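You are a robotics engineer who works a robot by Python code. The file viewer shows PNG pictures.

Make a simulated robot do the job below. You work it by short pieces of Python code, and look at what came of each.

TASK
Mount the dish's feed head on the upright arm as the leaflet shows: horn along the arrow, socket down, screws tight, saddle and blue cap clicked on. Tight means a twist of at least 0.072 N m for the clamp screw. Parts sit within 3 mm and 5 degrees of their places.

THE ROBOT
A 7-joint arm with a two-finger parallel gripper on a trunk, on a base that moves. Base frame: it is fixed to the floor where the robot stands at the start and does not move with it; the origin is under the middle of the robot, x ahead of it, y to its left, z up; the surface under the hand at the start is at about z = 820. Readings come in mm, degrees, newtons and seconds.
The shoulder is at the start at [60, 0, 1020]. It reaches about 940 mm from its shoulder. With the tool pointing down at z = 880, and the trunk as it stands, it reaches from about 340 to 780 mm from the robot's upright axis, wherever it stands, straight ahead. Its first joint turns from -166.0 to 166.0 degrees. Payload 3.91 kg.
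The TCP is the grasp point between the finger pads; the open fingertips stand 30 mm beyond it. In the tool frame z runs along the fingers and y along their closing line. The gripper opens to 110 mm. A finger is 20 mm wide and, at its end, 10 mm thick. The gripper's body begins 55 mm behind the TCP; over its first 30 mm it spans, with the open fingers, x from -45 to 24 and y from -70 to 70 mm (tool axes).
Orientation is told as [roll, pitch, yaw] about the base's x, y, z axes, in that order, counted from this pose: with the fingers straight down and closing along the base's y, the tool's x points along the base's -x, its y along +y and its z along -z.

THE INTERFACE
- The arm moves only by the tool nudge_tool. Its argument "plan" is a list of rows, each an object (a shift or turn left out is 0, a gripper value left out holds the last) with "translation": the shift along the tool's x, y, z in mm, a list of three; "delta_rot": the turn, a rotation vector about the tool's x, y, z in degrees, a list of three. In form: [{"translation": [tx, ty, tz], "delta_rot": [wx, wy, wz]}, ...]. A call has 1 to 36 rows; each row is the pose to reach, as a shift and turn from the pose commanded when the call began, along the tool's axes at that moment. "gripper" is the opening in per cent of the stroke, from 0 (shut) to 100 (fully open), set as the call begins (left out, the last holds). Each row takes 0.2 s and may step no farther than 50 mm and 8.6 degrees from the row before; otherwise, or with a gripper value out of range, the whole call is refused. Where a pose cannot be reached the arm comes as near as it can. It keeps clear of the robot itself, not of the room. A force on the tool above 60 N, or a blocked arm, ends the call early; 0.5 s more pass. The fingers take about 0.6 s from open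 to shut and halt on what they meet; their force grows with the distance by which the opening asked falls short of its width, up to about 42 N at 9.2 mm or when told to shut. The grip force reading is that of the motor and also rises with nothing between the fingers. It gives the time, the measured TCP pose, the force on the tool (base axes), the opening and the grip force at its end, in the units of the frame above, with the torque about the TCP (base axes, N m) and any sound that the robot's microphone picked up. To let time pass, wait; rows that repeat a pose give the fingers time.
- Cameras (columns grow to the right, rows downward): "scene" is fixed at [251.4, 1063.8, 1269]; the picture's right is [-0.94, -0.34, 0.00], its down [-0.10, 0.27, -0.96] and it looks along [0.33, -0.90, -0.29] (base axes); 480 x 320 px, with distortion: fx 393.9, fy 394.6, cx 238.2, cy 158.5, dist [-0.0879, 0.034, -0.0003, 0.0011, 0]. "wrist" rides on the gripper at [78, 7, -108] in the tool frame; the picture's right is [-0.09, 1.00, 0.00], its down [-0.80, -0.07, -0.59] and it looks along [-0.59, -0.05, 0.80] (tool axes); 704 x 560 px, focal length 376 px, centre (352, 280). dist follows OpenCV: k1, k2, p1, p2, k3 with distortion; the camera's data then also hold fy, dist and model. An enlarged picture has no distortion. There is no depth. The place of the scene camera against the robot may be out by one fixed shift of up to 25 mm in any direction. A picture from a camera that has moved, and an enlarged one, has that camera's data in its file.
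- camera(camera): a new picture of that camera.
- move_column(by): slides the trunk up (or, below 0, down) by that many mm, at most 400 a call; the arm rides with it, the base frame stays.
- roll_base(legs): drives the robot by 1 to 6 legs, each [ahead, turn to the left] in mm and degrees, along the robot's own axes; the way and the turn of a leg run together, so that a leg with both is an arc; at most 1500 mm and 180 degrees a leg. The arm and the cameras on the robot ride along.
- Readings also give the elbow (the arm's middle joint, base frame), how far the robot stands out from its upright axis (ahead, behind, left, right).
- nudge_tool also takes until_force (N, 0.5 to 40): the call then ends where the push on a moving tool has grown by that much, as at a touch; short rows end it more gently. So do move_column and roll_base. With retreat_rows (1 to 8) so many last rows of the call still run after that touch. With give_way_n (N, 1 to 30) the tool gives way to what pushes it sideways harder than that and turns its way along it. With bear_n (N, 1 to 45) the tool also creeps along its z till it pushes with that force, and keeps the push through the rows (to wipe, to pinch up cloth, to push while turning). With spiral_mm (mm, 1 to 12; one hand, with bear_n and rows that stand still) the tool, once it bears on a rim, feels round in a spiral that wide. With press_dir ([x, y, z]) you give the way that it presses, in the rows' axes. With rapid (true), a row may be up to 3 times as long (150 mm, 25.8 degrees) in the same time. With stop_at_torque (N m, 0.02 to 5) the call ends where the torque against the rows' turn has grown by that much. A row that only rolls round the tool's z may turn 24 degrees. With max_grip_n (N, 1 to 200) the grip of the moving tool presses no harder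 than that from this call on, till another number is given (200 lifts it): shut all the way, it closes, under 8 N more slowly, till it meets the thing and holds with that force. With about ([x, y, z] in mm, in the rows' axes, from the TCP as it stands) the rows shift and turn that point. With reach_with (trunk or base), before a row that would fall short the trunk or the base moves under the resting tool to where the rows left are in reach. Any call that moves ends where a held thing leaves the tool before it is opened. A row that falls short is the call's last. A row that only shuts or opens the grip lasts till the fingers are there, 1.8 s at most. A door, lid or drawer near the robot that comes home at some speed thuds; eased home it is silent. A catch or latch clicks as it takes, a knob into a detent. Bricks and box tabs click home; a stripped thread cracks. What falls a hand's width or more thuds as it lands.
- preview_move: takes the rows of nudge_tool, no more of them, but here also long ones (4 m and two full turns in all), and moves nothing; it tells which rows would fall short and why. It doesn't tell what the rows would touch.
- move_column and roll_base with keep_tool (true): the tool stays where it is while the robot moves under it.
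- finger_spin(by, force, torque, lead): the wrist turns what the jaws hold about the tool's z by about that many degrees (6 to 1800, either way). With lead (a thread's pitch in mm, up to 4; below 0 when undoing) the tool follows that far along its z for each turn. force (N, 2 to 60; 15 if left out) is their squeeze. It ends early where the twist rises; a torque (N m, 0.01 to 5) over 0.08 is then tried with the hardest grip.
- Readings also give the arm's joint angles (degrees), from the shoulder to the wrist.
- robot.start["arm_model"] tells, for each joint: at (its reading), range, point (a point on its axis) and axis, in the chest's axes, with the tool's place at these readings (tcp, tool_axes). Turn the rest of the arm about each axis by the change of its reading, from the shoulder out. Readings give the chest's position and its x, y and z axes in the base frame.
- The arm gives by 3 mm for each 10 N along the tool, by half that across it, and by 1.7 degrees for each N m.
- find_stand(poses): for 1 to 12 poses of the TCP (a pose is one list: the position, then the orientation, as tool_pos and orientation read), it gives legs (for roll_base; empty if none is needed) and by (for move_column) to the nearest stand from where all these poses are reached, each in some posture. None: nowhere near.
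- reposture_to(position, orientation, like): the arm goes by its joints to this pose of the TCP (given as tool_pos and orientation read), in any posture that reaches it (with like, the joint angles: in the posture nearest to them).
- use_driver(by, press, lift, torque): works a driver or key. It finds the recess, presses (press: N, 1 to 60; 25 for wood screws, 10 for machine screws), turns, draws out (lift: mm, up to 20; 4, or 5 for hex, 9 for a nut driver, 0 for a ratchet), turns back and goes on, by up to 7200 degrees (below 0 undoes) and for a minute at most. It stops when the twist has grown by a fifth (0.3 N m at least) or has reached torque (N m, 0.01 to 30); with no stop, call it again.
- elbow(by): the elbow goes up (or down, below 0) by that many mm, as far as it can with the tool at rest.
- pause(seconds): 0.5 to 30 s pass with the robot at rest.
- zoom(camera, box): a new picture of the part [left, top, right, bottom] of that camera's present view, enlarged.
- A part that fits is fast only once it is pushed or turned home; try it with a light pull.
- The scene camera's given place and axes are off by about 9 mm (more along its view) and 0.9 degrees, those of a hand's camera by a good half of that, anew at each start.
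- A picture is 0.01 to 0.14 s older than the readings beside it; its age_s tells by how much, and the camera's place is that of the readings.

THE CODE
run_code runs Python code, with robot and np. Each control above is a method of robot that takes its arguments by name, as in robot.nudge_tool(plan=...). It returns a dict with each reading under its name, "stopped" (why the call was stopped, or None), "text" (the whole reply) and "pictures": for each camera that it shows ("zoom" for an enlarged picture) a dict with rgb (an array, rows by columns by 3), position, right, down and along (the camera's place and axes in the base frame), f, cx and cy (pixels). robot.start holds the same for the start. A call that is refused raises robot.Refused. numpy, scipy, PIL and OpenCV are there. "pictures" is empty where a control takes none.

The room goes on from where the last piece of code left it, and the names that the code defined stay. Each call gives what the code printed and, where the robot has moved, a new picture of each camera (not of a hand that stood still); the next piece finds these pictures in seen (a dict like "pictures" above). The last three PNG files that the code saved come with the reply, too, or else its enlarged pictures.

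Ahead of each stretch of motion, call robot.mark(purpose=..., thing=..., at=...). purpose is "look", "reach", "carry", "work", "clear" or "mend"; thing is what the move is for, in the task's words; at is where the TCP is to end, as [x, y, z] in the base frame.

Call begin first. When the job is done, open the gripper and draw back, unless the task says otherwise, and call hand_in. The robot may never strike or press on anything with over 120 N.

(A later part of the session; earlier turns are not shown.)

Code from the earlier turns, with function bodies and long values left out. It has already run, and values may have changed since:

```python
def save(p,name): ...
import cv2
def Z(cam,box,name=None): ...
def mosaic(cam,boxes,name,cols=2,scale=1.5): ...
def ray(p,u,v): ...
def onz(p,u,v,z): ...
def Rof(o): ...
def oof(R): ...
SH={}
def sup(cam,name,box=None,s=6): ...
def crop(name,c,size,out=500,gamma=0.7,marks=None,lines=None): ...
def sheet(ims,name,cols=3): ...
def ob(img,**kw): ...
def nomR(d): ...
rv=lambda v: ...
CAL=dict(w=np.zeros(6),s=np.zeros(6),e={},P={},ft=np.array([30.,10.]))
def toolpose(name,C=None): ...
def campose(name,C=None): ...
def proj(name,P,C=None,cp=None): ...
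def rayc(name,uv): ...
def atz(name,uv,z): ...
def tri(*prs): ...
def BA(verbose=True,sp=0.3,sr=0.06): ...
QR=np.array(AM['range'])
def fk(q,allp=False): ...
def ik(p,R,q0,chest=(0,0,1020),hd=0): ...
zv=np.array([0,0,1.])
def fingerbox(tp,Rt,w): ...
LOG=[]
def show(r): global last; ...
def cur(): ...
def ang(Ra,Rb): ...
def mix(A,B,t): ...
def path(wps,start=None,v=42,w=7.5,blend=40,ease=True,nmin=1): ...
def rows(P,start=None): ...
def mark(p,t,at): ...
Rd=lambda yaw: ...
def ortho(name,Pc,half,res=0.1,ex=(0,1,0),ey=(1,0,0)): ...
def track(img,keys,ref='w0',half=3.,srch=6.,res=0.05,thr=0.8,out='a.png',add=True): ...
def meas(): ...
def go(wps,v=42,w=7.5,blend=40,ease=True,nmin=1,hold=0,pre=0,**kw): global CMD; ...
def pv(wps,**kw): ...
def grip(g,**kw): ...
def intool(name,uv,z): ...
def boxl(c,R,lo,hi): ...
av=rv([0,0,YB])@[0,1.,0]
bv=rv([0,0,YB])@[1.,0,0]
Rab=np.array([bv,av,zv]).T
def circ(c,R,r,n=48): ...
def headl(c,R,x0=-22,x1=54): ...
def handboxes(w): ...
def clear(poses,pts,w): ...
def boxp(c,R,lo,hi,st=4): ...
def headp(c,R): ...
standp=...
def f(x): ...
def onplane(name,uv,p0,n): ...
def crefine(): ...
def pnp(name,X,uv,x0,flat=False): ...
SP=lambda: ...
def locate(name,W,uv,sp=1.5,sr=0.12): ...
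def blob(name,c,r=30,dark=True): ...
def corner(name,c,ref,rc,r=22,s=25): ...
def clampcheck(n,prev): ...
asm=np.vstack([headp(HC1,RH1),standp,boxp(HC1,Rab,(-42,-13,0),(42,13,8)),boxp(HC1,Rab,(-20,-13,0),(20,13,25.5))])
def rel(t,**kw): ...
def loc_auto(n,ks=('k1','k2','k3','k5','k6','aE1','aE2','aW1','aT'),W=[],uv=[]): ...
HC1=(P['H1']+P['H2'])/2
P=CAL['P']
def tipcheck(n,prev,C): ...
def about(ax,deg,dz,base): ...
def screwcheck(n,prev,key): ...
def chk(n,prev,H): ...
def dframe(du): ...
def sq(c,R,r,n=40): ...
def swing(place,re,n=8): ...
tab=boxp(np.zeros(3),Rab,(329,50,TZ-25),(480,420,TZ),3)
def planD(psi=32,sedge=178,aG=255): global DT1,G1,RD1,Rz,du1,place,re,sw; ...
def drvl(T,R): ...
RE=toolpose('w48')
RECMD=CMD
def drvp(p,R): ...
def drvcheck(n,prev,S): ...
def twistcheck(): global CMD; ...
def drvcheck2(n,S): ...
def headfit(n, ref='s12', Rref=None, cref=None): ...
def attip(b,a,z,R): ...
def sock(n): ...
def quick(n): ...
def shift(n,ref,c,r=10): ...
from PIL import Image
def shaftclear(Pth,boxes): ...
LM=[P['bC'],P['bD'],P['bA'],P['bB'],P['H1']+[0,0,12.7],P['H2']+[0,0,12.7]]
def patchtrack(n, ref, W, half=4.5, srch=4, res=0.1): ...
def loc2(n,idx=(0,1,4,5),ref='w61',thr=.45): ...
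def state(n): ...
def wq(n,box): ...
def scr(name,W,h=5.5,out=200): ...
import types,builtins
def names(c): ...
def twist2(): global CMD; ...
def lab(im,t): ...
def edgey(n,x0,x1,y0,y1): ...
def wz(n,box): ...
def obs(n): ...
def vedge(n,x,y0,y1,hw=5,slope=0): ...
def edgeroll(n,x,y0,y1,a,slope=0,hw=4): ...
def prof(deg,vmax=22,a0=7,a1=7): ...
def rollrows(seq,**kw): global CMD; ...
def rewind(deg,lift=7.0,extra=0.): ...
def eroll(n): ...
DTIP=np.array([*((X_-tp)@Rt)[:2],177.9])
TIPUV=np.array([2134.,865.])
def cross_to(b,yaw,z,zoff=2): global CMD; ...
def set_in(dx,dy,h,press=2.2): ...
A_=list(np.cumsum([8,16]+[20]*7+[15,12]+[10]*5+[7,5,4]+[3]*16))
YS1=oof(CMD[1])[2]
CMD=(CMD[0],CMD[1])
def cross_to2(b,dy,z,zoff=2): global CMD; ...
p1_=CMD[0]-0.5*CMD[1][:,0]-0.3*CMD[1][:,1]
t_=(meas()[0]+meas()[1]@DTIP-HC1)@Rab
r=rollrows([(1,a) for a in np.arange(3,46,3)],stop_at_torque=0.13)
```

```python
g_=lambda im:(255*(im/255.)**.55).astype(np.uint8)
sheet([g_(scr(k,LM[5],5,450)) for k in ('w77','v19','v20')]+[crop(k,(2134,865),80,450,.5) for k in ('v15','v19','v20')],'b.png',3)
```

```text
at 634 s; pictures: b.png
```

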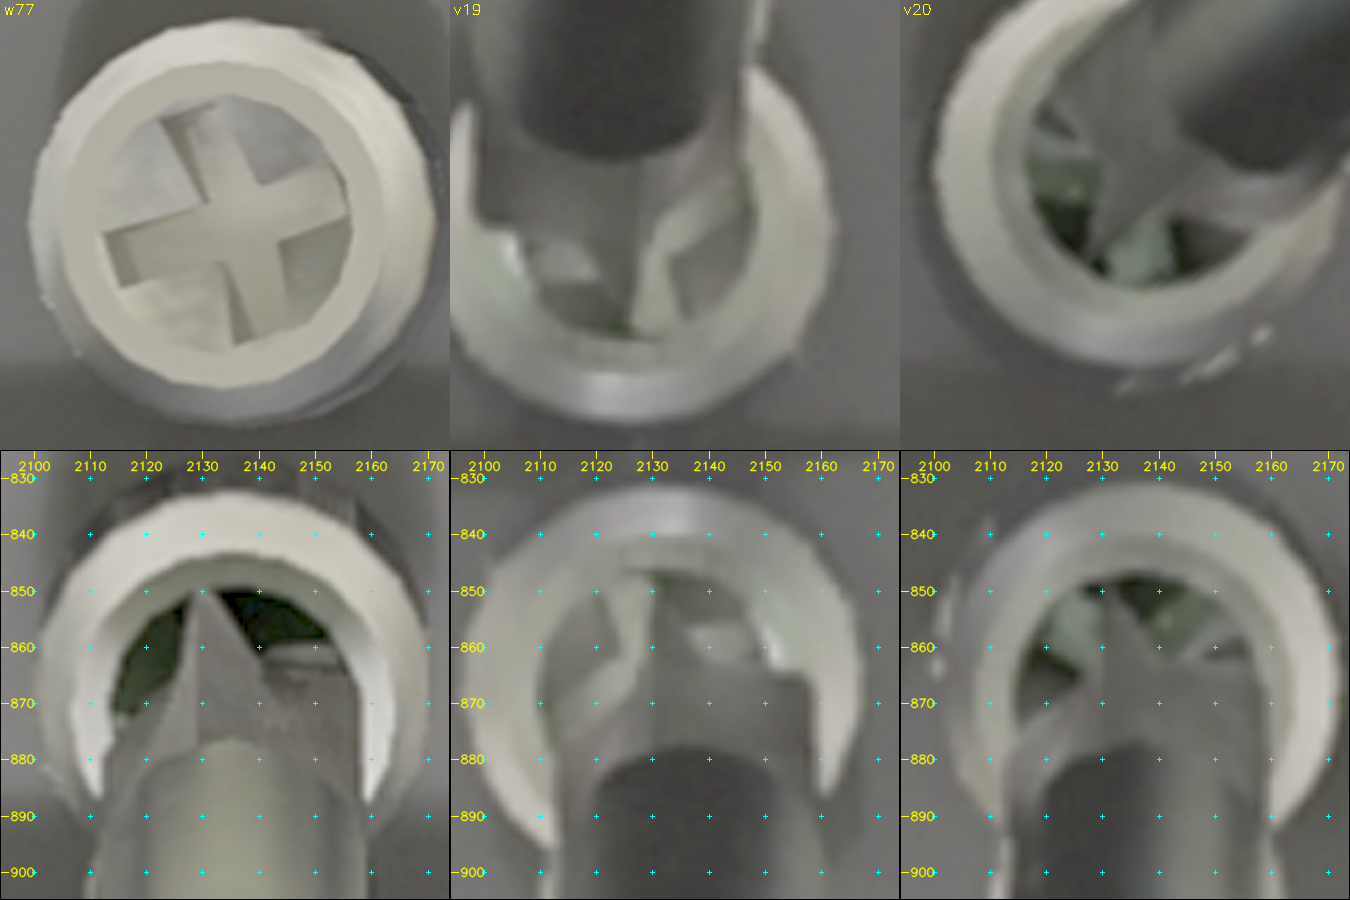

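```python
r=rollrows([(0,a) for a in [10,22,30]+list(np.arange(33,76,3))],stop_at_torque=0.13)
obs('t41'); print(eroll('t41')); wz('v21',[240,60,400,190])
sheet([crop('v21',(2145,860),140,400,.6,marks=[TIPUV]),crop('t41',(1425,990),90,400,.5),scr('v21',LM[4],7,400)],'b.png',3)
```

```text
rows 18
t: 641.7
tool_pos: [602.4, 216.5, 1165.2]
orientation: [-0.3, -0.6, -137.2]
force: [0.1, -1.1, 8.8]
ft_torque: [-0.03, 0.13, 0.02]
width: 32.8
grip_force: 42.1
joint angles: [-54.6, 45.9, -64.2, 69.8, 40.1, 87.6, 134.0]
elbow: [256.6, 212.6, 1361.4]
joints allow a turn about the tool's z of: [50.0, -340.0]
robot x, y, heading: [1.6, -2.4, 0.2]
chest position: [-0.1, -0.0, 1107.5]
tip [32.41  0.45  7.85] yaw -137.3
t41 axial(corr) -0.64 z -0.11 edge 1426.13 roll -3.99
code127:3: RuntimeWarning: invalid value encountered in divide
  return y0+np.clip((g-b_)/(t-b_),0,1).sum(0).mean()
   t 641.7 arch 929.92 far top nan near top 973.15
t41 axial(corr) -0.64 z -0.11 edge 1426.13 roll -3.99
(-4.92, 0.07, [1494.9, 1481.6])
at 642 s; pictures: scene, wrist, b.png
```

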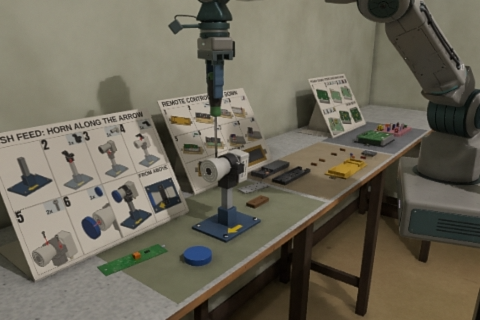

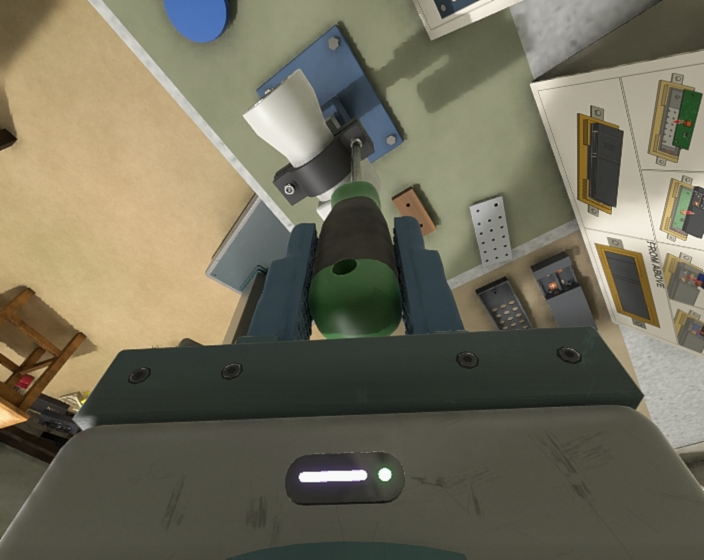

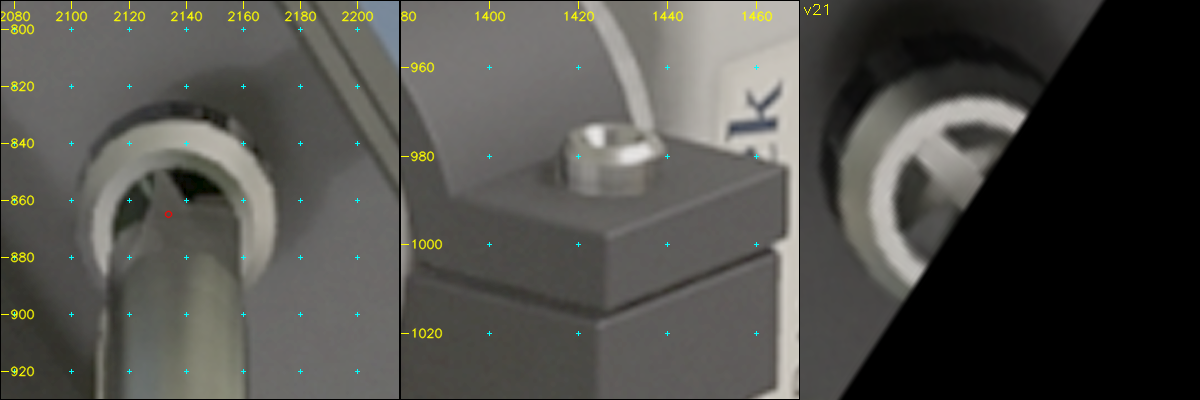

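```python
r=rollrows([(0,a) for a in np.arange(3,40,3)],stop_at_torque=0.11)
obs('t42'); print(eroll('t42')); wz('v22',[260,90,400,210])
sheet([crop('v22',(2145,860),140,400,.6,marks=[TIPUV]),crop('t42',(1425,990),90,400,.5)],'b.png',2)
```

```text
rows 13
t: 649.3
tool_pos: [599.9, 215.6, 1165.3]
orientation: [0.1, 0.1, -176.4]
force: [-0.5, 0.5, 9.5]
ft_torque: [0.03, 0.05, 0.07]
width: 32.8
grip_force: 42.1
joint angles: [-57.2, 49.3, -71.9, 70.8, 46.0, 89.5, 169.8]
elbow: [250.9, 227.7, 1349.5]
joints allow a turn about the tool's z of: [10.0, -360.0]
robot x, y, heading: [1.6, -2.4, 0.2]
chest position: [-0.6, -0.2, 1107.8]
tip [32.06 -0.79  8.08] yaw -176.4
t42 axial(corr) -0.75 z -0.14 edge 1426.23 roll -4.02
   t 649.3 arch 930.17 far top 940.00 near top 973.15
t42 axial(corr) -0.75 z -0.14 edge 1426.23 roll -4.02
(-4.88, 0.07, [1495.0, 1481.7])
at 650 s; pictures: scene, wrist, b.png
```

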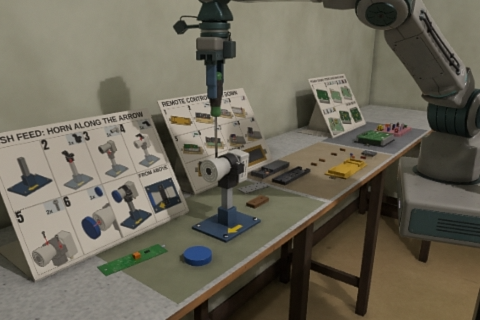

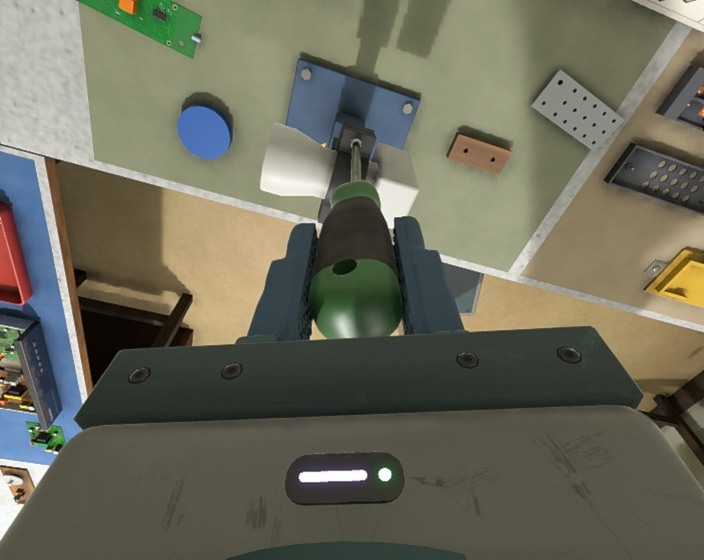

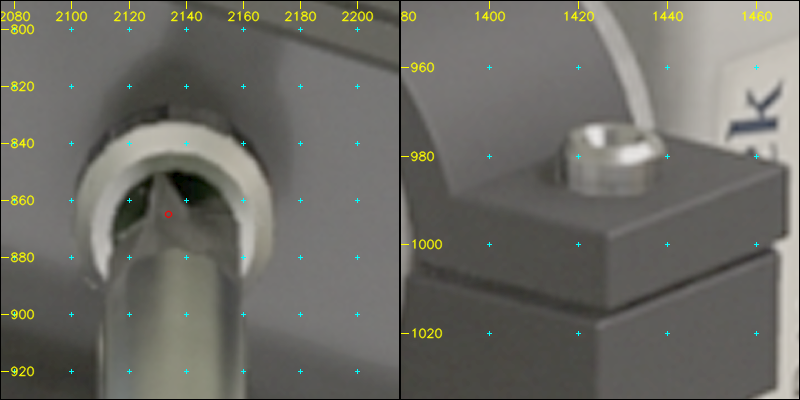

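```python
r=rewind(-180,lift=8.0,extra=-0.5)
t_=(CMD[0]+CMD[1]@DTIP-HC1)@Rab
r=rollrows([(0.5,a) for a in np.arange(3,61,3)],stop_at_torque=0.11)
obs('t43'); print(eroll('t43')); wz('v23',[260,20,410,160])
sheet([crop('v23',(2145,860),140,400,.6,marks=[TIPUV]),crop('t43',(1425,990),90,400,.5),scr('v23',LM[4],7,400)],'b.png',3)
```

```text
rows 15
t: 655.9
tool_pos: [599.4, 214.3, 1166.0]
orientation: [0.3, 0.2, 6.6]
force: [-0.1, 0.6, 7.6]
ft_torque: [0.07, -0.03, 0.0]
width: 32.8
grip_force: 41.6
joint angles: [-42.8, 35.5, -36.2, 71.3, 20.7, 79.6, 1.5]
elbow: [253.9, 150.1, 1400.4]
joints allow a turn about the tool's z of: [190.0, -190.0]
robot x, y, heading: [1.6, -2.4, 0.2]
chest position: [0.4, -0.0, 1108.2]
tip [33.58  0.2   9.11] yaw 6.5
rows 20
t: 658.5
tool_pos: [601.6, 214.4, 1166.0]
orientation: [-0.2, 0.9, -8.5]
force: [-0.7, 0.2, -0.3]
ft_torque: [0.03, -0.01, 0.04]
width: 32.8
grip_force: 42.0
joint angles: [-43.6, 36.7, -38.4, 70.0, 22.3, 81.3, 15.9]
elbow: [258.6, 156.0, 1395.9]
joints allow a turn about the tool's z of: [170.0, -210.0]
robot x, y, heading: [1.6, -2.4, 0.2]
chest position: [-0.1, -0.1, 1107.3]
stopped in row 7: the torque grew by the amount asked; the commanded pose is now the measured one
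tip [34.12 -0.21  8.82] yaw -8.6
t43 axial(corr) -0.78 z -0.16 edge 1425.85 roll -4.22
   t 658.5 arch 930.36 far top 939.67 near top 973.19
t43 axial(corr) -0.78 z -0.16 edge 1425.85 roll -4.22
(-4.95, 0.06, [1495.1, 1481.7])
at 659 s; pictures: scene, wrist, b.png
```

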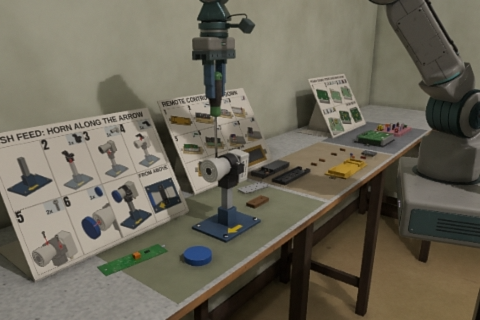

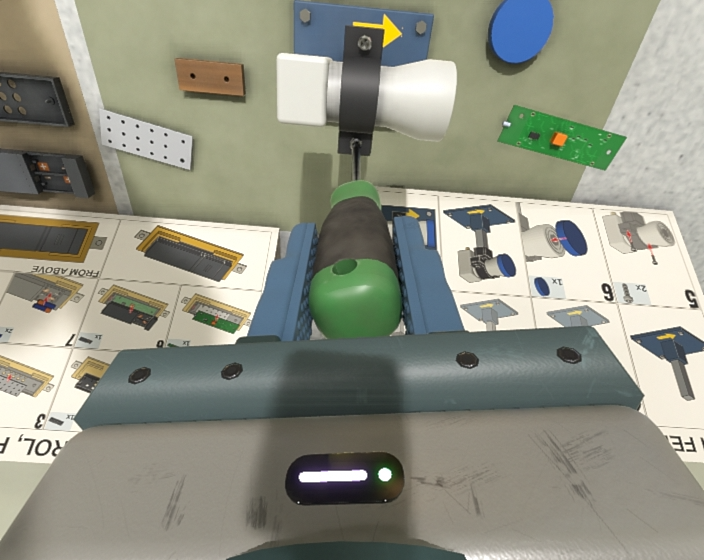

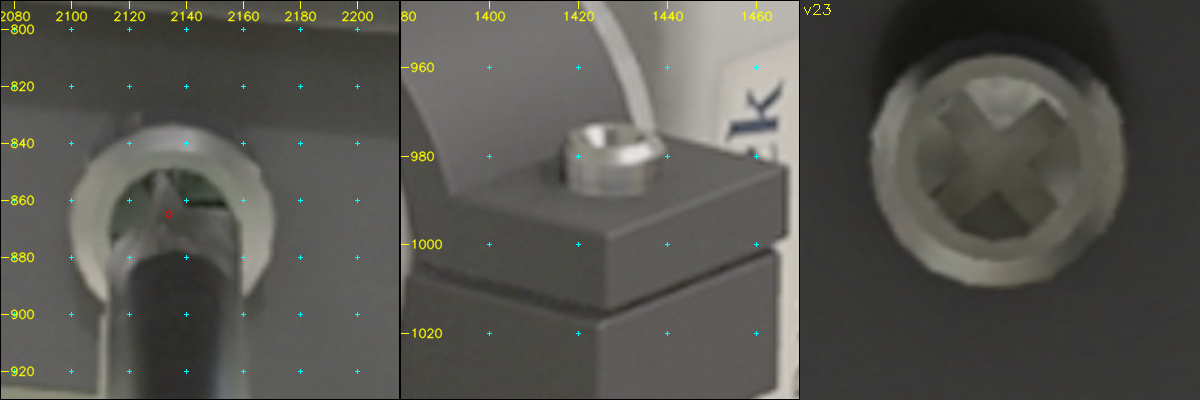

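```python
r=rollrows([(1.5,0),(3,0)]+[(3,a) for a in np.arange(1.5,19,1.5)],stop_at_torque=0.13)
obs('t44'); print(eroll('t44')); wz('v24',[260,20,410,160])
sheet([crop('v24',(2145,860),140,400,.6,marks=[TIPUV])]+[crop(k,(1298,930),50,400,.6) for k in ('t42','t43','t44')],'b.png',4)
```

```text
rows 14
t: 666.6
tool_pos: [600.3, 215.7, 1165.4]
orientation: [-0.1, 0.5, -26.4]
force: [-0.6, -0.3, 6.3]
ft_torque: [-0.06, 0.14, 0.1]
width: 32.8
grip_force: 41.9
joint angles: [-45.3, 37.4, -41.6, 70.4, 24.2, 81.3, 32.5]
elbow: [255.7, 164.1, 1392.6]
joints allow a turn about the tool's z of: [160.0, -230.0]
robot x, y, heading: [1.6, -2.4, 0.2]
chest position: [-2.1, 0.2, 1107.7]
tip [33.8  -0.23  8.88] yaw -26.5
t44 axial(corr) -0.74 z -0.15 edge 1426.00 roll -4.12
   t 666.6 arch 930.38 far top 940.33 near top 973.16
t44 axial(corr) -0.74 z -0.15 edge 1426.00 roll -4.12
(-4.88, 0.06, [1494.9, 1481.7])
at 667 s; pictures: scene, wrist, b.png
```

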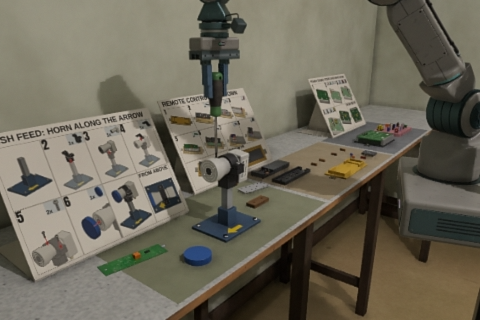

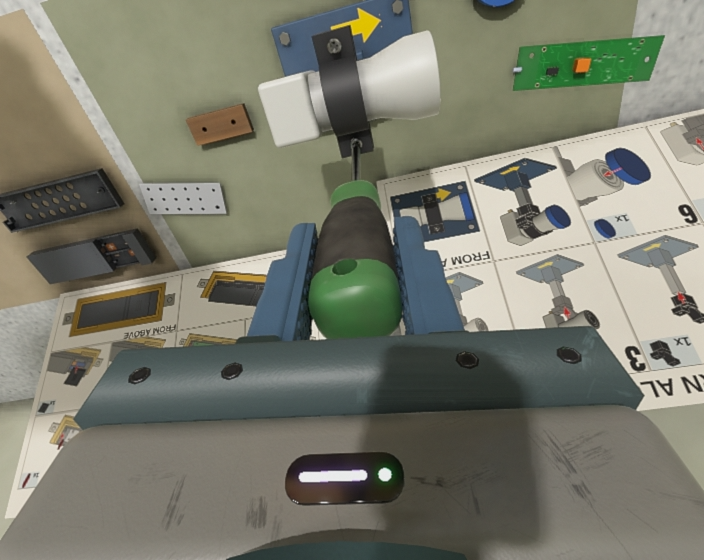

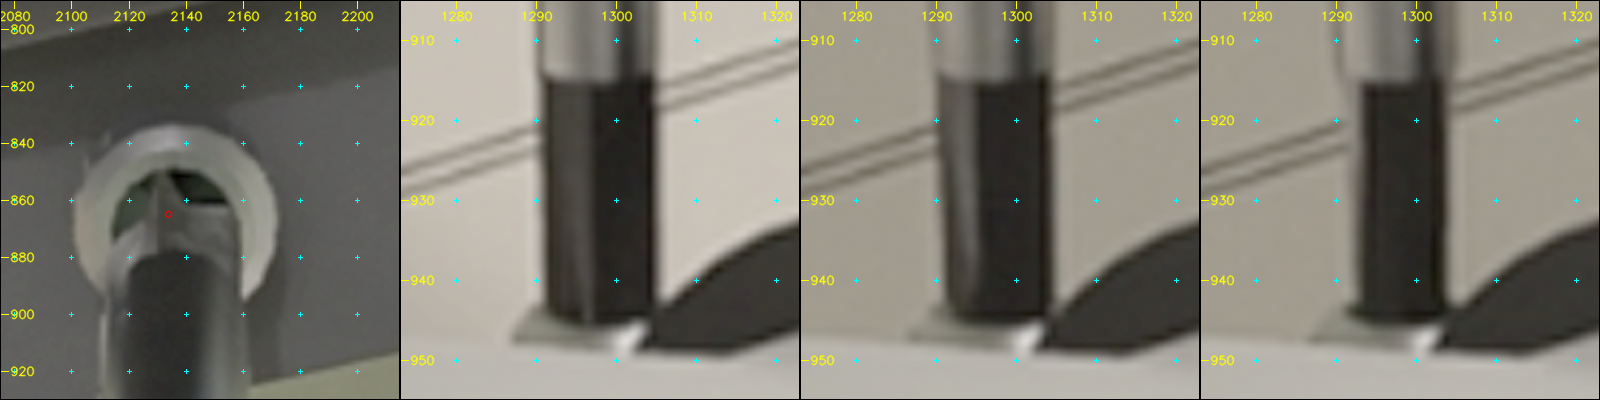

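```python
tq=[]
for i in range(6):
    last=robot.pause(seconds=0.5); tq.append(last['ft_torque'][2]); print(last['t'],last['ft_torque'],last['force'])
print(np.mean(tq)); obs('t45'); print(eroll('t45'))
```

```text
670.5 [-0.12, 0.14, 0.02] [-0.3, 0.3, 6.6]
671.1 [-0.04, 0.14, 0.01] [-0.6, -0.4, 6.6]
671.6 [-0.1, 0.15, 0.03] [-0.5, 0.2, 7.8]
672.2 [-0.08, 0.09, 0.03] [-1.2, -0.4, 6.1]
672.7 [-0.08, 0.14, 0.02] [-0.8, -0.1, 6.3]
673.3 [-0.04, 0.12, 0.0] [-1.2, -1.0, 6.6]
0.018333333333333333
t45 axial(corr) -0.80 z -0.18 edge 1425.82 roll -4.25
   t 673.3 arch 930.44 far top 940.67 near top 973.18
t45 axial(corr) -0.80 z -0.18 edge 1425.82 roll -4.25
(-5.0, 0.06, [1495.1, 1481.6])
at 673 s; pictures: scene, wrist, 2180_zoom.png
```

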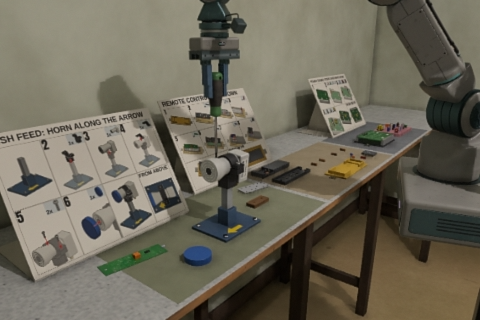

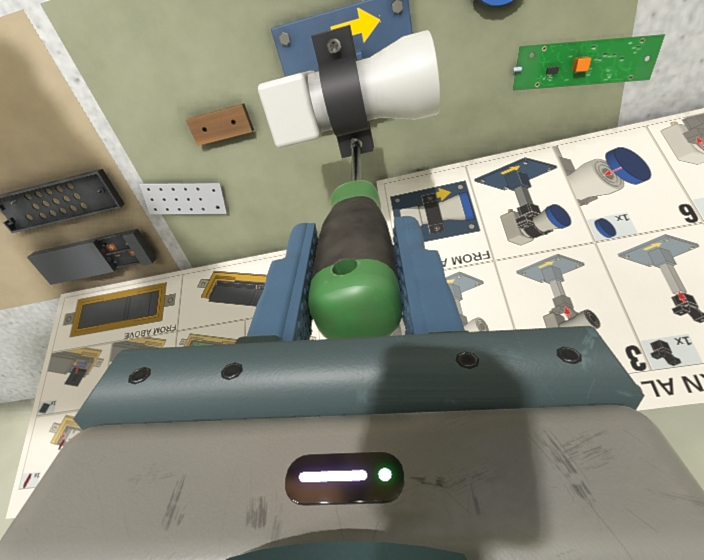

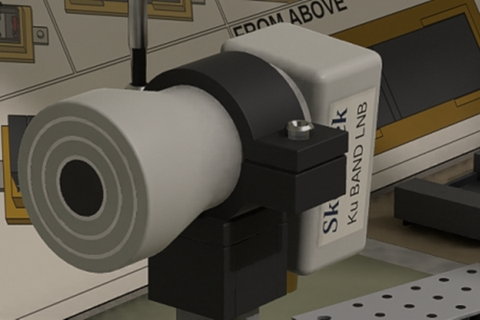

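```python
for k in ('RE','RECMD','g2','RD2','place','re','pick'):
    v=globals().get(k)
    if isinstance(v,tuple): print(k,v[0],oof(v[1]),'z',v[1][:,2])
    else: print(k,v if not isinstance(v,types.ModuleType) else 'module')
print(QR)
for l in LOG:
    if 70<l['t']<125: print(l['t'],l['tool_pos'],l['orientation'],l['width'],l['grip_force'],l['force'],l['joint angles'],l['chest position'],l['stopped'])
print([x for x in LOG[-1]['text'].split('\n') if x.startswith(('stands','trunk'))])
```

```text
RE [397.99 150.43 836.56] [  2.6   86.7  130.97] z [ 0.62 -0.78 -0.06]
RECMD [397.34 150.55 836.24] [  0.    86.75 128.33] z [ 0.62 -0.78 -0.06]
g2 [397.34 150.55 836.24]
RD2 [[ 0.04 -0.78  0.62]
 [-0.04 -0.62 -0.78]
 [ 1.    0.   -0.06]]
place [411.47 128.72 854.19] [  0.    0.  130.1] z [ 0.  0. -1.]
re [394.75 148.58 835.1 ] [ -0.   86.9 130.1] z [ 0.64 -0.76 -0.05]
pick [ 582.26 -424.25  854.19] [  0.    0.  -17.9] z [ 0.  0. -1.]
[[-164.  164.]
 [ -84.  118.]
 [-147.  147.]
 [   2.  147.]
 [-164.  164.]
 [-115.  115.]
 [-172.  172.]]
70.3 [605.9, 213.8, 1022.0] [0.2, 0.2, -0.2] 8.0 24.8 [-0.3, -0.2, -0.1] [-47.1, 40.0, -44.6, 73.9, 27.8, 77.0, 3.5] [-0.4, 1.0, 998.6] stopped in row 7: the force on the tool changed by as much as was asked; the commanded pose now lies on the row's line, as far along as the tool got
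74.2 [604.3, 211.8, 1019.8] [0.2, -0.2, -36.2] 8.0 24.9 [-2.3, 0.8, 0.5] [-50.4, 41.7, -51.1, 75.1, 32.0, 77.5, 36.4] [-0.5, 1.0, 998.6] None
75.2 [604.9, 210.1, 1022.1] [0.2, -0.3, -36.2] 8.0 24.8 [0.0, 0.3, -0.4] [-50.6, 41.4, -51.2, 75.2, 31.8, 77.5, 36.4] [-0.4, 1.0, 998.6] None
76.5 [605.6, 215.3, 1019.5] [-0.1, -0.1, -0.2] 8.0 25.1 [0.6, 0.6, 0.0] [-46.7, 39.4, -43.3, 74.3, 26.6, 76.2, 4.1] [-0.2, -0.6, 1001.9] None
78.1 [605.5, 214.6, 1017.0] [0.0, -0.1, -0.3] 8.0 25.4 [-0.8, 0.2, 2.4] [-46.7, 39.7, -43.1, 74.8, 26.8, 75.6, 4.2] [-0.4, -0.6, 1001.9] None
79.8 [604.4, 213.1, 1016.6] [0.1, -0.1, -18.2] 8.0 24.8 [-1.3, -1.7, 2.4] [-48.8, 41.0, -47.7, 74.8, 30.0, 76.8, 19.8] [-0.7, -0.0, 999.8] None
84.5 [606.3, 213.0, 1037.7] [0.0, -0.1, -18.2] 18.0 0.1 [0.0, 1.1, 0.7] [-48.3, 40.3, -47.8, 72.1, 29.2, 79.7, 20.7] [-0.4, 0.1, 999.7] None
87.4 [528.3, 50.5, 871.6] [0.0, -0.1, -6.0] 18.0 0.0 [0.3, -0.5, -0.3] [-39.4, 35.3, -43.0, 110.9, 32.6, 46.6, -15.5] [-0.5, -0.0, 999.8] None
88.5 [528.6, 50.8, 864.0] [0.0, 0.0, -5.9] 18.0 0.0 [-0.3, -0.1, 0.1] [-38.9, 36.0, -42.2, 111.2, 33.3, 45.7, -16.0] [-0.4, 0.1, 999.8] None
89.1 [526.8, 49.1, 863.9] [0.0, -0.1, -5.9] 18.0 0.1 [0.1, -0.9, 0.4] [-38.8, 35.8, -42.2, 111.4, 33.3, 45.5, -16.2] [-0.4, 0.1, 999.8] None
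90.1 [526.8, 49.3, 863.9] [0.0, -0.1, -5.9] 7.9 21.5 [0.3, -0.8, 0.5] [-38.8, 35.9, -42.2, 111.4, 33.3, 45.5, -16.2] [-0.5, 0.1, 999.8] None
93.3 [532.3, 233.8, 1035.5] [0.0, 0.0, -5.9] 7.9 21.2 [0.3, -0.9, -0.3] [-59.4, 30.6, -48.0, 87.6, 23.2, 72.3, 14.3] [-0.4, 0.2, 999.7] None
94.1 [531.4, 236.5, 1031.1] [0.0, -0.1, -5.9] 7.9 21.4 [-0.3, -0.5, 0.0] [-59.5, 30.8, -47.7, 87.9, 23.4, 71.7, 14.4] [-0.4, 0.3, 999.7] None
95.8 [531.8, 237.1, 1024.3] [0.0, -0.1, -5.9] 7.9 21.2 [-0.1, 0.4, -0.3] [-59.4, 31.0, -47.4, 88.8, 23.6, 70.6, 14.2] [-0.4, 0.2, 999.7] None
97.7 [530.7, 235.8, 1018.8] [0.2, -0.3, -5.8] 7.9 22.1 [2.1, 2.5, -0.1] [-59.3, 31.0, -47.2, 89.8, 23.8, 69.4, 13.8] [-0.3, 0.4, 999.7] stopped in row 7: the force on the tool changed by as much as was asked; the commanded pose now lies on the row's line, as far along as the tool got
98.7 [532.5, 237.5, 1017.8] [0.3, -0.2, -23.9] 7.9 21.3 [2.2, 2.0, 3.3] [-61.2, 32.4, -50.4, 89.5, 26.2, 70.2, 30.1] [-0.6, 0.2, 999.8] None
101.4 [529.1, 235.9, 1061.3] [0.3, -0.3, -24.0] 17.7 0.1 [0.0, 0.5, 0.8] [-61.7, 29.8, -51.2, 85.4, 23.7, 75.7, 32.4] [-0.4, 0.2, 999.7] None
105.4 [583.4, -424.9, 897.8] [0.1, 0.0, -17.8] 50.9 0.0 [-0.1, -0.7, -0.3] [21.4, 60.5, -42.2, 55.5, 37.2, 75.2, -38.6] [-0.4, -0.1, 999.8] None
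106.6 [580.0, -427.4, 855.1] [0.1, -0.1, -17.8] 50.9 0.0 [0.4, 0.0, -0.1] [21.7, 62.9, -40.6, 57.7, 37.9, 70.7, -39.7] [-0.4, -0.2, 999.8] None
107.1 [579.9, -427.5, 855.3] [-0.3, 0.0, -17.7] 32.2 42.3 [0.3, 0.0, 0.0] [21.7, 63.0, -40.6, 57.5, 37.7, 70.9, -39.5] [-0.5, -0.1, 999.8] None
111.9 [413.6, 129.3, 864.8] [0.3, -0.3, 130.1] 32.2 42.3 [-0.9, 0.3, -0.2] [-27.6, 19.3, -8.6, 129.0, 5.6, 32.5, -115.5] [-0.3, 0.1, 999.5] None
113.6 [412.0, 129.4, 855.9] [-0.2, -0.1, 130.0] 32.1 41.8 [-0.8, 0.5, 0.6] [-28.9, 20.2, -10.1, 129.8, 7.3, 30.4, -116.9] [0.2, 1.2, 999.8] stopped in row 5: the force on the tool changed by as much as was asked; the commanded pose now lies on the row's line, as far along as the tool got
114.1 [409.9, 128.9, 855.7] [-0.2, -0.1, 130.0] 50.2 0.1 [1.0, 0.3, 0.6] [-29.0, 20.1, -10.1, 129.9, 7.3, 30.3, -116.9] [0.2, 1.2, 999.9] None
117.4 [394.8, 146.9, 837.6] [0.5, 87.0, 130.6] 50.2 0.0 [0.5, -0.1, 0.0] [-103.4, 74.7, -51.6, 126.8, -37.3, 44.4, -30.8] [0.1, 1.4, 999.8] None
118.2 [398.0, 149.4, 836.6] [9.2, 86.9, 137.4] 50.2 0.0 [0.1, 0.3, 0.3] [-101.6, 74.2, -51.1, 125.2, -36.4, 46.3, -32.4] [0.4, 1.3, 999.8] None
118.7 [397.9, 149.7, 836.9] [3.2, 86.7, 131.4] 32.4 42.4 [-0.2, 1.2, 0.4] [-101.7, 74.0, -51.1, 125.2, -36.4, 46.2, -32.2] [0.2, 1.4, 999.8] None
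120.7 [397.6, 148.4, 946.7] [3.1, 86.6, 131.4] 32.4 42.2 [0.3, -0.3, -0.1] [-101.8, 74.0, -51.4, 125.4, -36.3, 46.1, -32.4] [-0.4, -0.3, 1106.7] None
124.5 [600.3, 214.0, 1187.2] [-0.1, -0.1, 62.0] 32.4 42.2 [-0.2, 0.2, -0.5] [-48.2, 38.1, -48.0, 68.5, 27.5, 84.3, -57.7] [0.4, 0.2, 1109.5] None
['trunk travel left (down, up): [-553.0, 57.0]', 'stands out: [649.0, 250.0, 279.0, 258.0]']
at 673 s; pictures: none, as the robot has not moved
```

```python
ims=[cv2.resize(SH[k]['rgb'],(704,560),interpolation=cv2.INTER_AREA) for k in ('w44','w46','w47','w48')]
Image.fromarray(np.vstack([np.hstack(ims[:2]),np.hstack(ims[2:])])).save('a.png')
CC=HC1+58.7*av
def cappose(phi,psi,side):
    # psi 0: hand leans toward the robot, 90: hand leans up
    u=np.cos(np.radians(psi))*(-bv)+np.sin(np.radians(psi))*zv; c,s=np.cos(np.radians(phi)),np.sin(np.radians(phi))
    z=-(av*c+u*s); x=side*(av*s-u*c); R=np.stack([x,np.cross(z,x),z],1); return CC-z*26,R
for phi in (30,38,45):
  for psi in (0,25,50):
    for side in (1,-1):
        p,R=cappose(phi,psi,side); o_=[]
        for ch in (1000,1100):
            best=None
            for q0 in ([10,70,-70,50,0,90,-60],[10,70,-70,50,0,90,100],[-30,50,-50,60,30,80,20]):
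                q,e=ik(p+25*av,R,np.array(q0,float),chest=(0,0,ch))
                if best is None or e<best[1]-.05: best=(q,e)
            o_.append('%s %.1f'%(np.round(best[0]).astype(int),best[1]))
        print(phi,psi,side,o_)
```

```text
30 0 1 ['[ -61   82  -54   34  -30  111 -167] 0.0', '[ -57   94  -58   23  -22  114 -163] 0.0']
30 0 -1 ['[-64  90 -86  34  -2 108   3] 0.0', '[-59  98 -80  23  -1 113  12] 0.0']
30 25 1 ['[-61  85 -80  30   2 111 164] 0.0', '[-59  93 -77  26   6 111 172] 0.0']
30 25 -1 ['[-60  84 -76  30  -1 111 -15] 0.0', '[-59  92 -72  26   2 111  -7] 0.0']
30 50 1 ['[-57  79 -67  27   0 115 147] 11.6', '[-54  87 -60  22   1 115 156] 6.2']
30 50 -1 ['[-57  79 -66  27   0 115 -33] 11.6', '[-54  87 -59  22   0 115 -24] 6.2']
38 0 1 ['[ -66   75  -46   50  -39   99 -160] 0.0', '[ -64   85  -45   45  -34   99 -154] 0.0']
38 0 -1 ['[-73  91 -89  50   1  93   2] 0.0', '[-71  98 -84  45   2  95  10] 0.0']
38 25 1 ['[ -53   65  -12   47  -54  107 -172] 0.1', '[ -60   77  -35   46  -32   98 -172] 0.0']
38 25 -1 ['[-70  81 -78  47   1  96 -15] 0.0', '[-69  89 -73  46   3  94  -8] 0.0']
38 50 1 ['[-62  85 -97  34  30 110 138] 0.0', '[-64  92 -94  38  34 105 144] 0.0']
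38 50 -1 ['[-60  76 -66  34   3 107 -32] 0.0', '[-61  82 -63  38   5 101 -25] 0.0']
45 0 1 ['[ -69   70  -43   61  -45   91 -154] 0.0', '[ -68   80  -41   57  -41   91 -148] 0.0']
45 0 -1 ['[-79  93 -92  61   3  81   0] 0.0', '[-78  99 -86  57   4  83   9] 0.0']
45 25 1 ['[ -61   61  -26   58  -44   94 -172] 0.0', '[ -62   70  -30   58  -38   88 -167] 0.0']
45 25 -1 ['[-76  80 -79  58   2  84 -16] 0.0', '[-75  87 -74  58   5  82  -9] 0.0']
45 50 1 ['[ -68   86 -103   47   38  102  133] 0.0', '[-70  94 -99  51  41  96 139] 0.0']
45 50 -1 ['[-66  71 -66  47   3  96 -32] 0.0', '[-67  78 -62  51   6  89 -25] 0.0']
at 673 s; pictures: a.png
```

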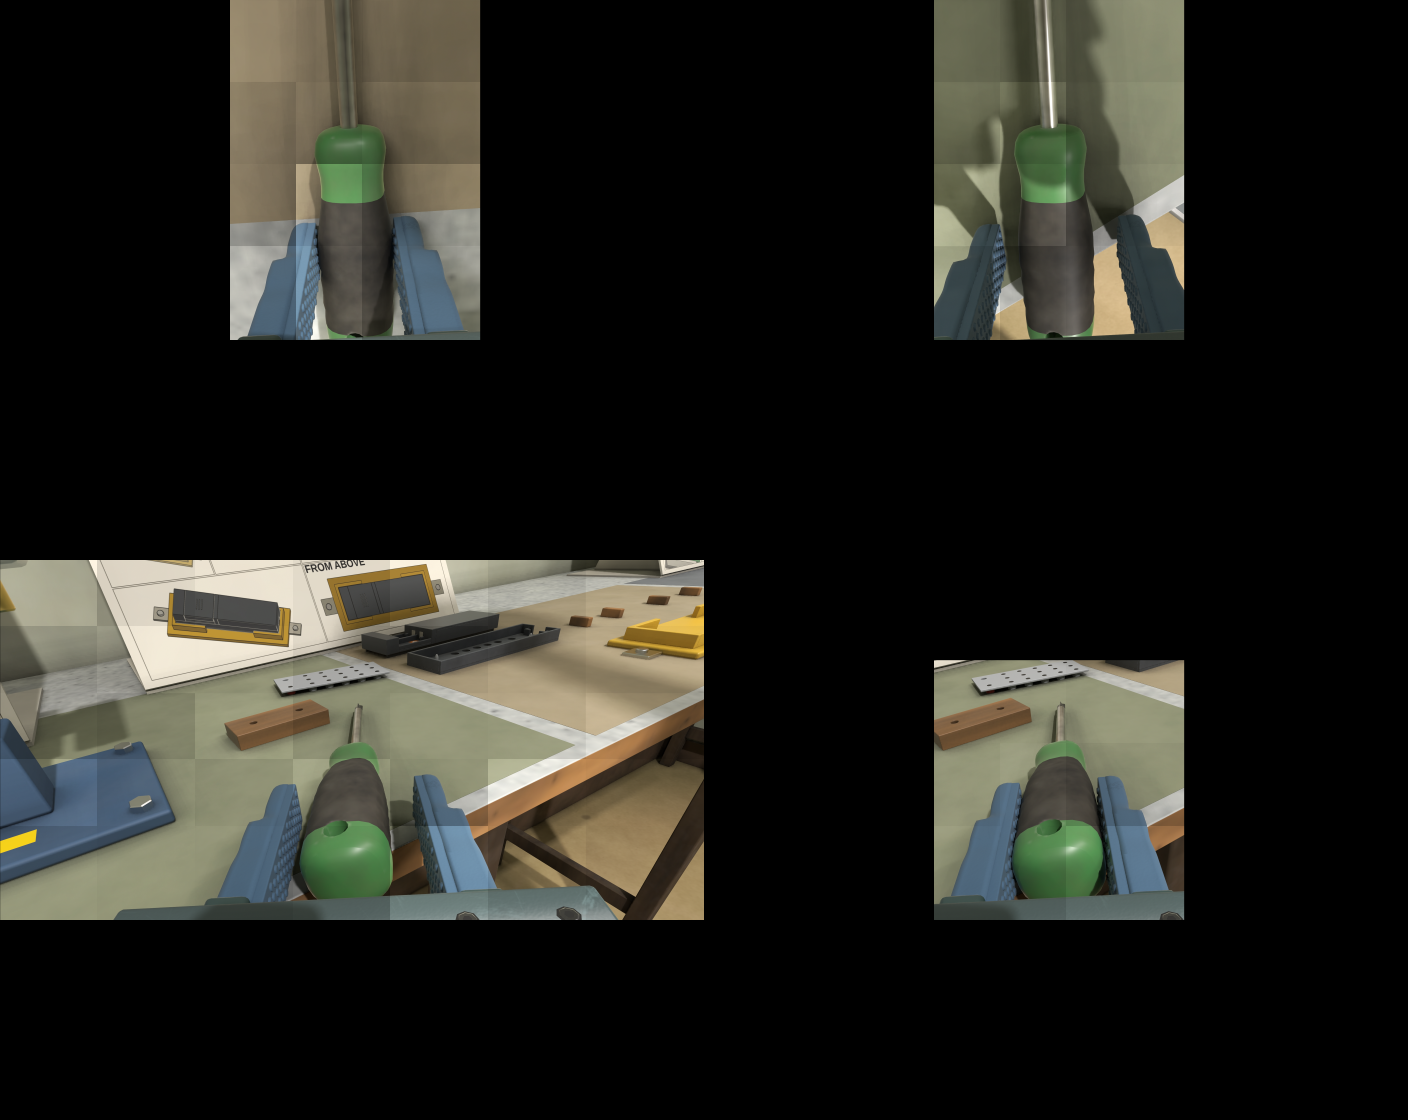

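```python
CMD=meas()
REp=(np.array([397.6,149.5,836.6]),RECMD[1])
w=[(CMD[0]+[0,0,13],rv([0,0,1.5])@CMD[1]),attip(28,-3,44,Rd(-14)),attip(0,-16,46,Rd(8))]
mark('carry','screwdriver',REp[0])
r=go(w,v=18,blend=8); CMD=meas()
obs('t46'); print(eroll('t46')); wz('v25',[310,70,450,190]); wz('v26',[310,70,450,190])
sheet([scr(k,LM[i],7,300) for k in ('v25','v26') for i in (4,5)],'b.png',4)
```

```text
rows 7
t: 678.3
tool_pos: [561.9, 211.3, 1199.8]
orientation: [0.2, -0.1, 7.8]
force: [0.6, 0.4, -0.7]
ft_torque: [0.0, -0.05, 0.02]
width: 32.8
grip_force: 41.9
joint angles: [-47.1, 28.4, -37.3, 76.7, 17.1, 80.4, 2.7]
elbow: [214.5, 134.2, 1427.4]
joints allow a turn about the tool's z of: [200.0, -190.0]
robot x, y, heading: [1.6, -2.4, 0.2]
chest position: [-0.3, 0.1, 1106.9]
aim [ 561.86  210.13 1203.26] [0. 0. 8.] meas [ 562.46  211.85 1200.12] [ 0.12 -0.12  7.68]
t46 axial(corr) -0.88 z -0.13 edge 1425.90 roll -4.27
   t 678.3 arch 930.39 far top 941.72 near top 973.13
t46 axial(corr) -0.88 z -0.13 edge 1425.90 roll -4.27
(-5.04, 0.06, [1495.3, 1481.7])
at 678 s; pictures: scene, wrist, b.png
```

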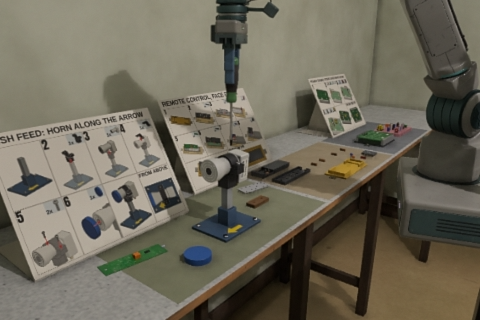

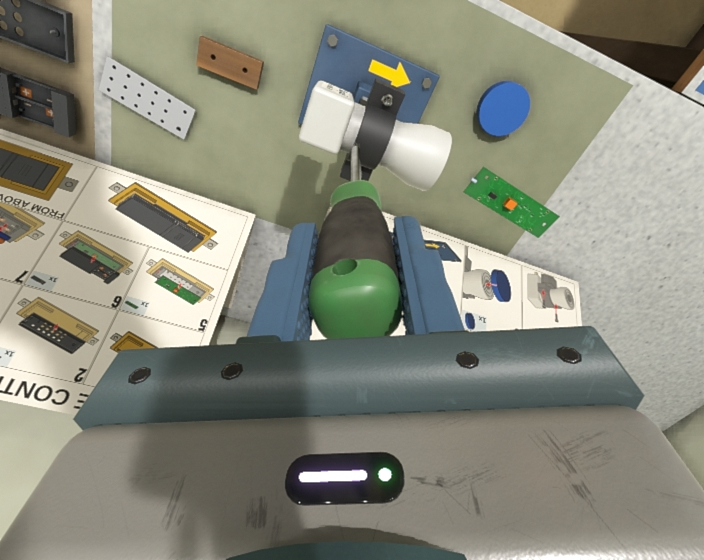

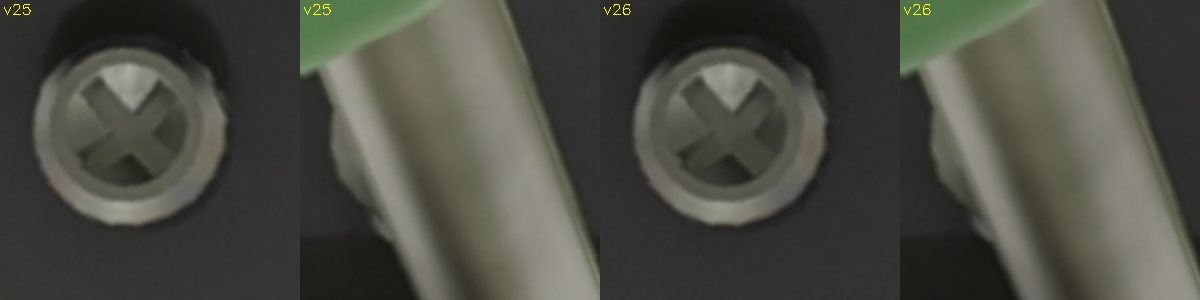

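```python
top=(np.array([600,214,1187.]),Rd(62)); up=(REp[0]+[0,0,110],REp[1])
w=[(np.array([505,190,1190.]),mix(top,up,.12)[1]),(np.array([440,165,1140.]),mix(top,up,.55)[1]),up]
Pth=path(w,CMD,42,8,50,True,1)
print(np.array([list(p)+list(p+R@DTIP) for p,R in Pth]).round())
print('hand',clear(Pth,np.vstack([asm,standp]),33).min(), 'driver',min(np.linalg.norm(asm-(p+R@[0,0,s]),axis=1).min() for p,R in Pth for s in np.arange(0,180,8.)))
pv(w,v=42,w=8,blend=50)
```

```text
[[ 560.  211. 1200.  561.  210. 1022.]
 [ 554.  209. 1199.  554.  204. 1021.]
 [ 546.  206. 1197.  546.  197. 1020.]
 [ 539.  203. 1196.  538.  190. 1019.]
 [ 532.  200. 1195.  531.  183. 1018.]
 [ 524.  197. 1193.  524.  175. 1017.]
 [ 516.  194. 1191.  518.  165. 1015.]
 [ 506.  190. 1187.  511.  151. 1013.]
 [ 496.  187. 1181.  505.  134. 1011.]
 [ 485.  182. 1174.  500.  115. 1010.]
 [ 474.  178. 1166.  495.   94. 1011.]
 [ 463.  174. 1156.  492.   74. 1012.]
 [ 452.  170. 1144.  490.   56. 1013.]
 [ 442.  166. 1128.  490.   40. 1011.]
 [ 433.  163. 1106.  491.   28. 1005.]
 [ 426.  160. 1075.  494.   18.  992.]
 [ 419.  157. 1043.  498.   12.  977.]
 [ 412.  155. 1011.  501.    9.  963.]
 [ 405.  152.  979.  505.    8.  949.]
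 [ 400.  150.  957.  507.    9.  940.]
 [ 398.  150.  947.  508.   10.  935.]]
hand 83.96679303922323 driver 18.40375790009232
21 every row is in reach
at 678 s; pictures: scene, wrist
```

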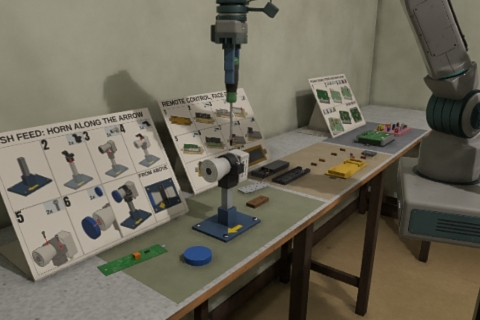

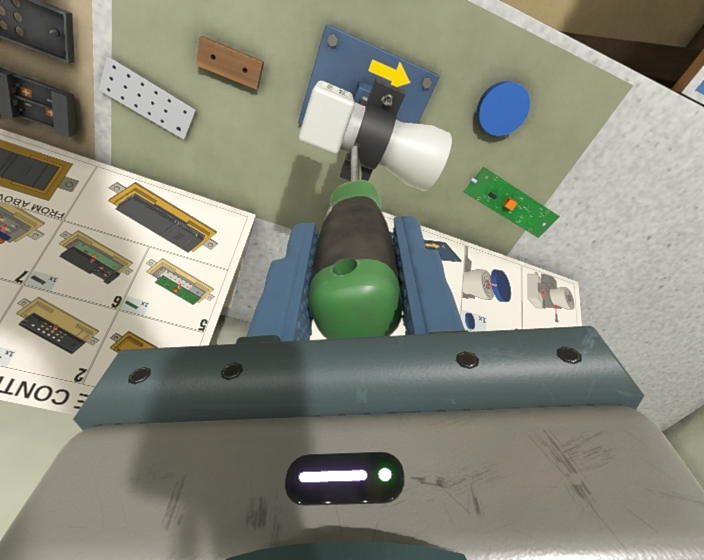

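```python
w[0]=(w[0][0]+[0,0,5],w[0][1])
r=go(w,v=42,w=8,blend=50); CMD=meas()
obs('t47'); print(eroll('t47'))
print('tool z',CMD[1][:,2],'y',CMD[1][:,1],'want',REp[1][:,2])
```

```text
rows 21
t: 683.0
tool_pos: [398.3, 146.4, 947.3]
orientation: [3.5, 86.5, 132.1]
force: [0.0, -0.2, 0.4]
ft_torque: [0.03, 0.04, 0.03]
width: 32.8
grip_force: 42.2
joint angles: [-79.0, 57.1, -25.4, 125.9, -61.9, 67.5, -9.8]
elbow: [142.2, 329.1, 1286.0]
joints allow a turn about the tool's z of: [230.0, -170.0]
robot x, y, heading: [1.6, -2.4, 0.2]
chest position: [0.3, 0.5, 1109.6]
aim [397.6 149.5 946.6] [ -0.    86.75 128.33] meas [397.62 147.05 946.42] [  3.81  86.49 132.4 ]
t47 axial(corr) -0.89 z -0.13 edge 1425.89 roll -4.28
   t 683.0 arch 930.20 far top 941.58 near top 973.10
t47 axial(corr) -0.89 z -0.13 edge 1425.89 roll -4.28
(-5.12, 0.11, [1495.3, 1481.6])
tool z [ 0.62 -0.78 -0.06] y [-0.78 -0.62  0.  ] want [ 0.62 -0.78 -0.06]
at 683 s; pictures: scene, wrist, 2195_zoom.png
```

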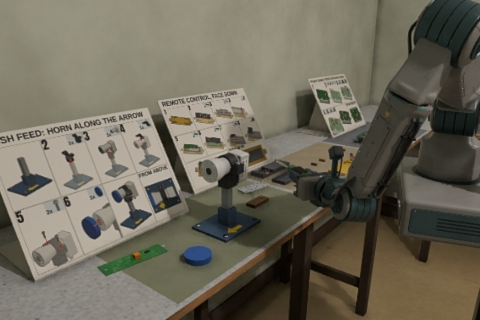

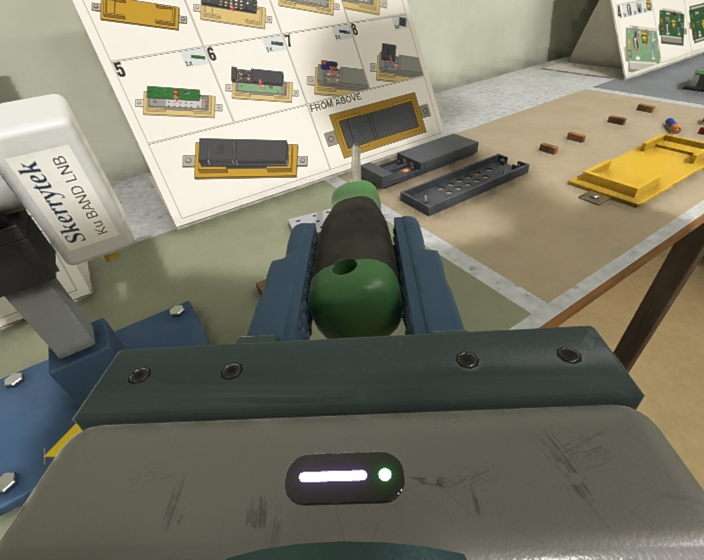

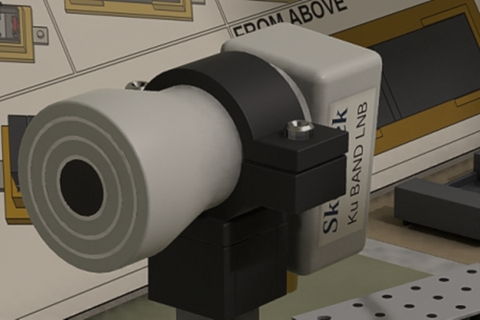

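```python
cl=clear([(CMD[0]-[0,0,110],CMD[1])],tab,50); print(cl,clear([RE],tab,50)); assert cl[:4].min()>3
r=show(robot.move_column(by=-100)); CMD=meas(); print(CMD[0],CMD[1][:,2])
sup('wrist','w78',[100,100,480,330]); CAL['e']['w78']=np.zeros(6)
sheet([crop(k,(1900,1250),1400,700,.8) for k in ('w48','w78')],'a.png',2)
```

```text
[ 5.23 48.   83.58 95.54  4.4   6.02  4.64 10.54] [ 5.42 48.29 83.93 95.62  4.69  6.21  4.82 11.19]
t: 684.8
tool_pos: [397.9, 147.7, 847.4]
orientation: [3.3, 86.6, 131.6]
force: [0.7, -0.8, -1.2]
ft_torque: [0.04, 0.01, 0.03]
width: 32.8
grip_force: 42.4
joint angles: [-79.6, 57.1, -26.1, 125.8, -61.5, 67.2, -10.3]
elbow: [139.0, 327.8, 1183.3]
robot x, y, heading: [1.6, -2.4, 0.2]
chest position: [0.2, 0.3, 1007.4]
[396.16 147.88 846.77] [ 0.62 -0.78 -0.06]
at 685 s; pictures: scene, wrist, a.png
```

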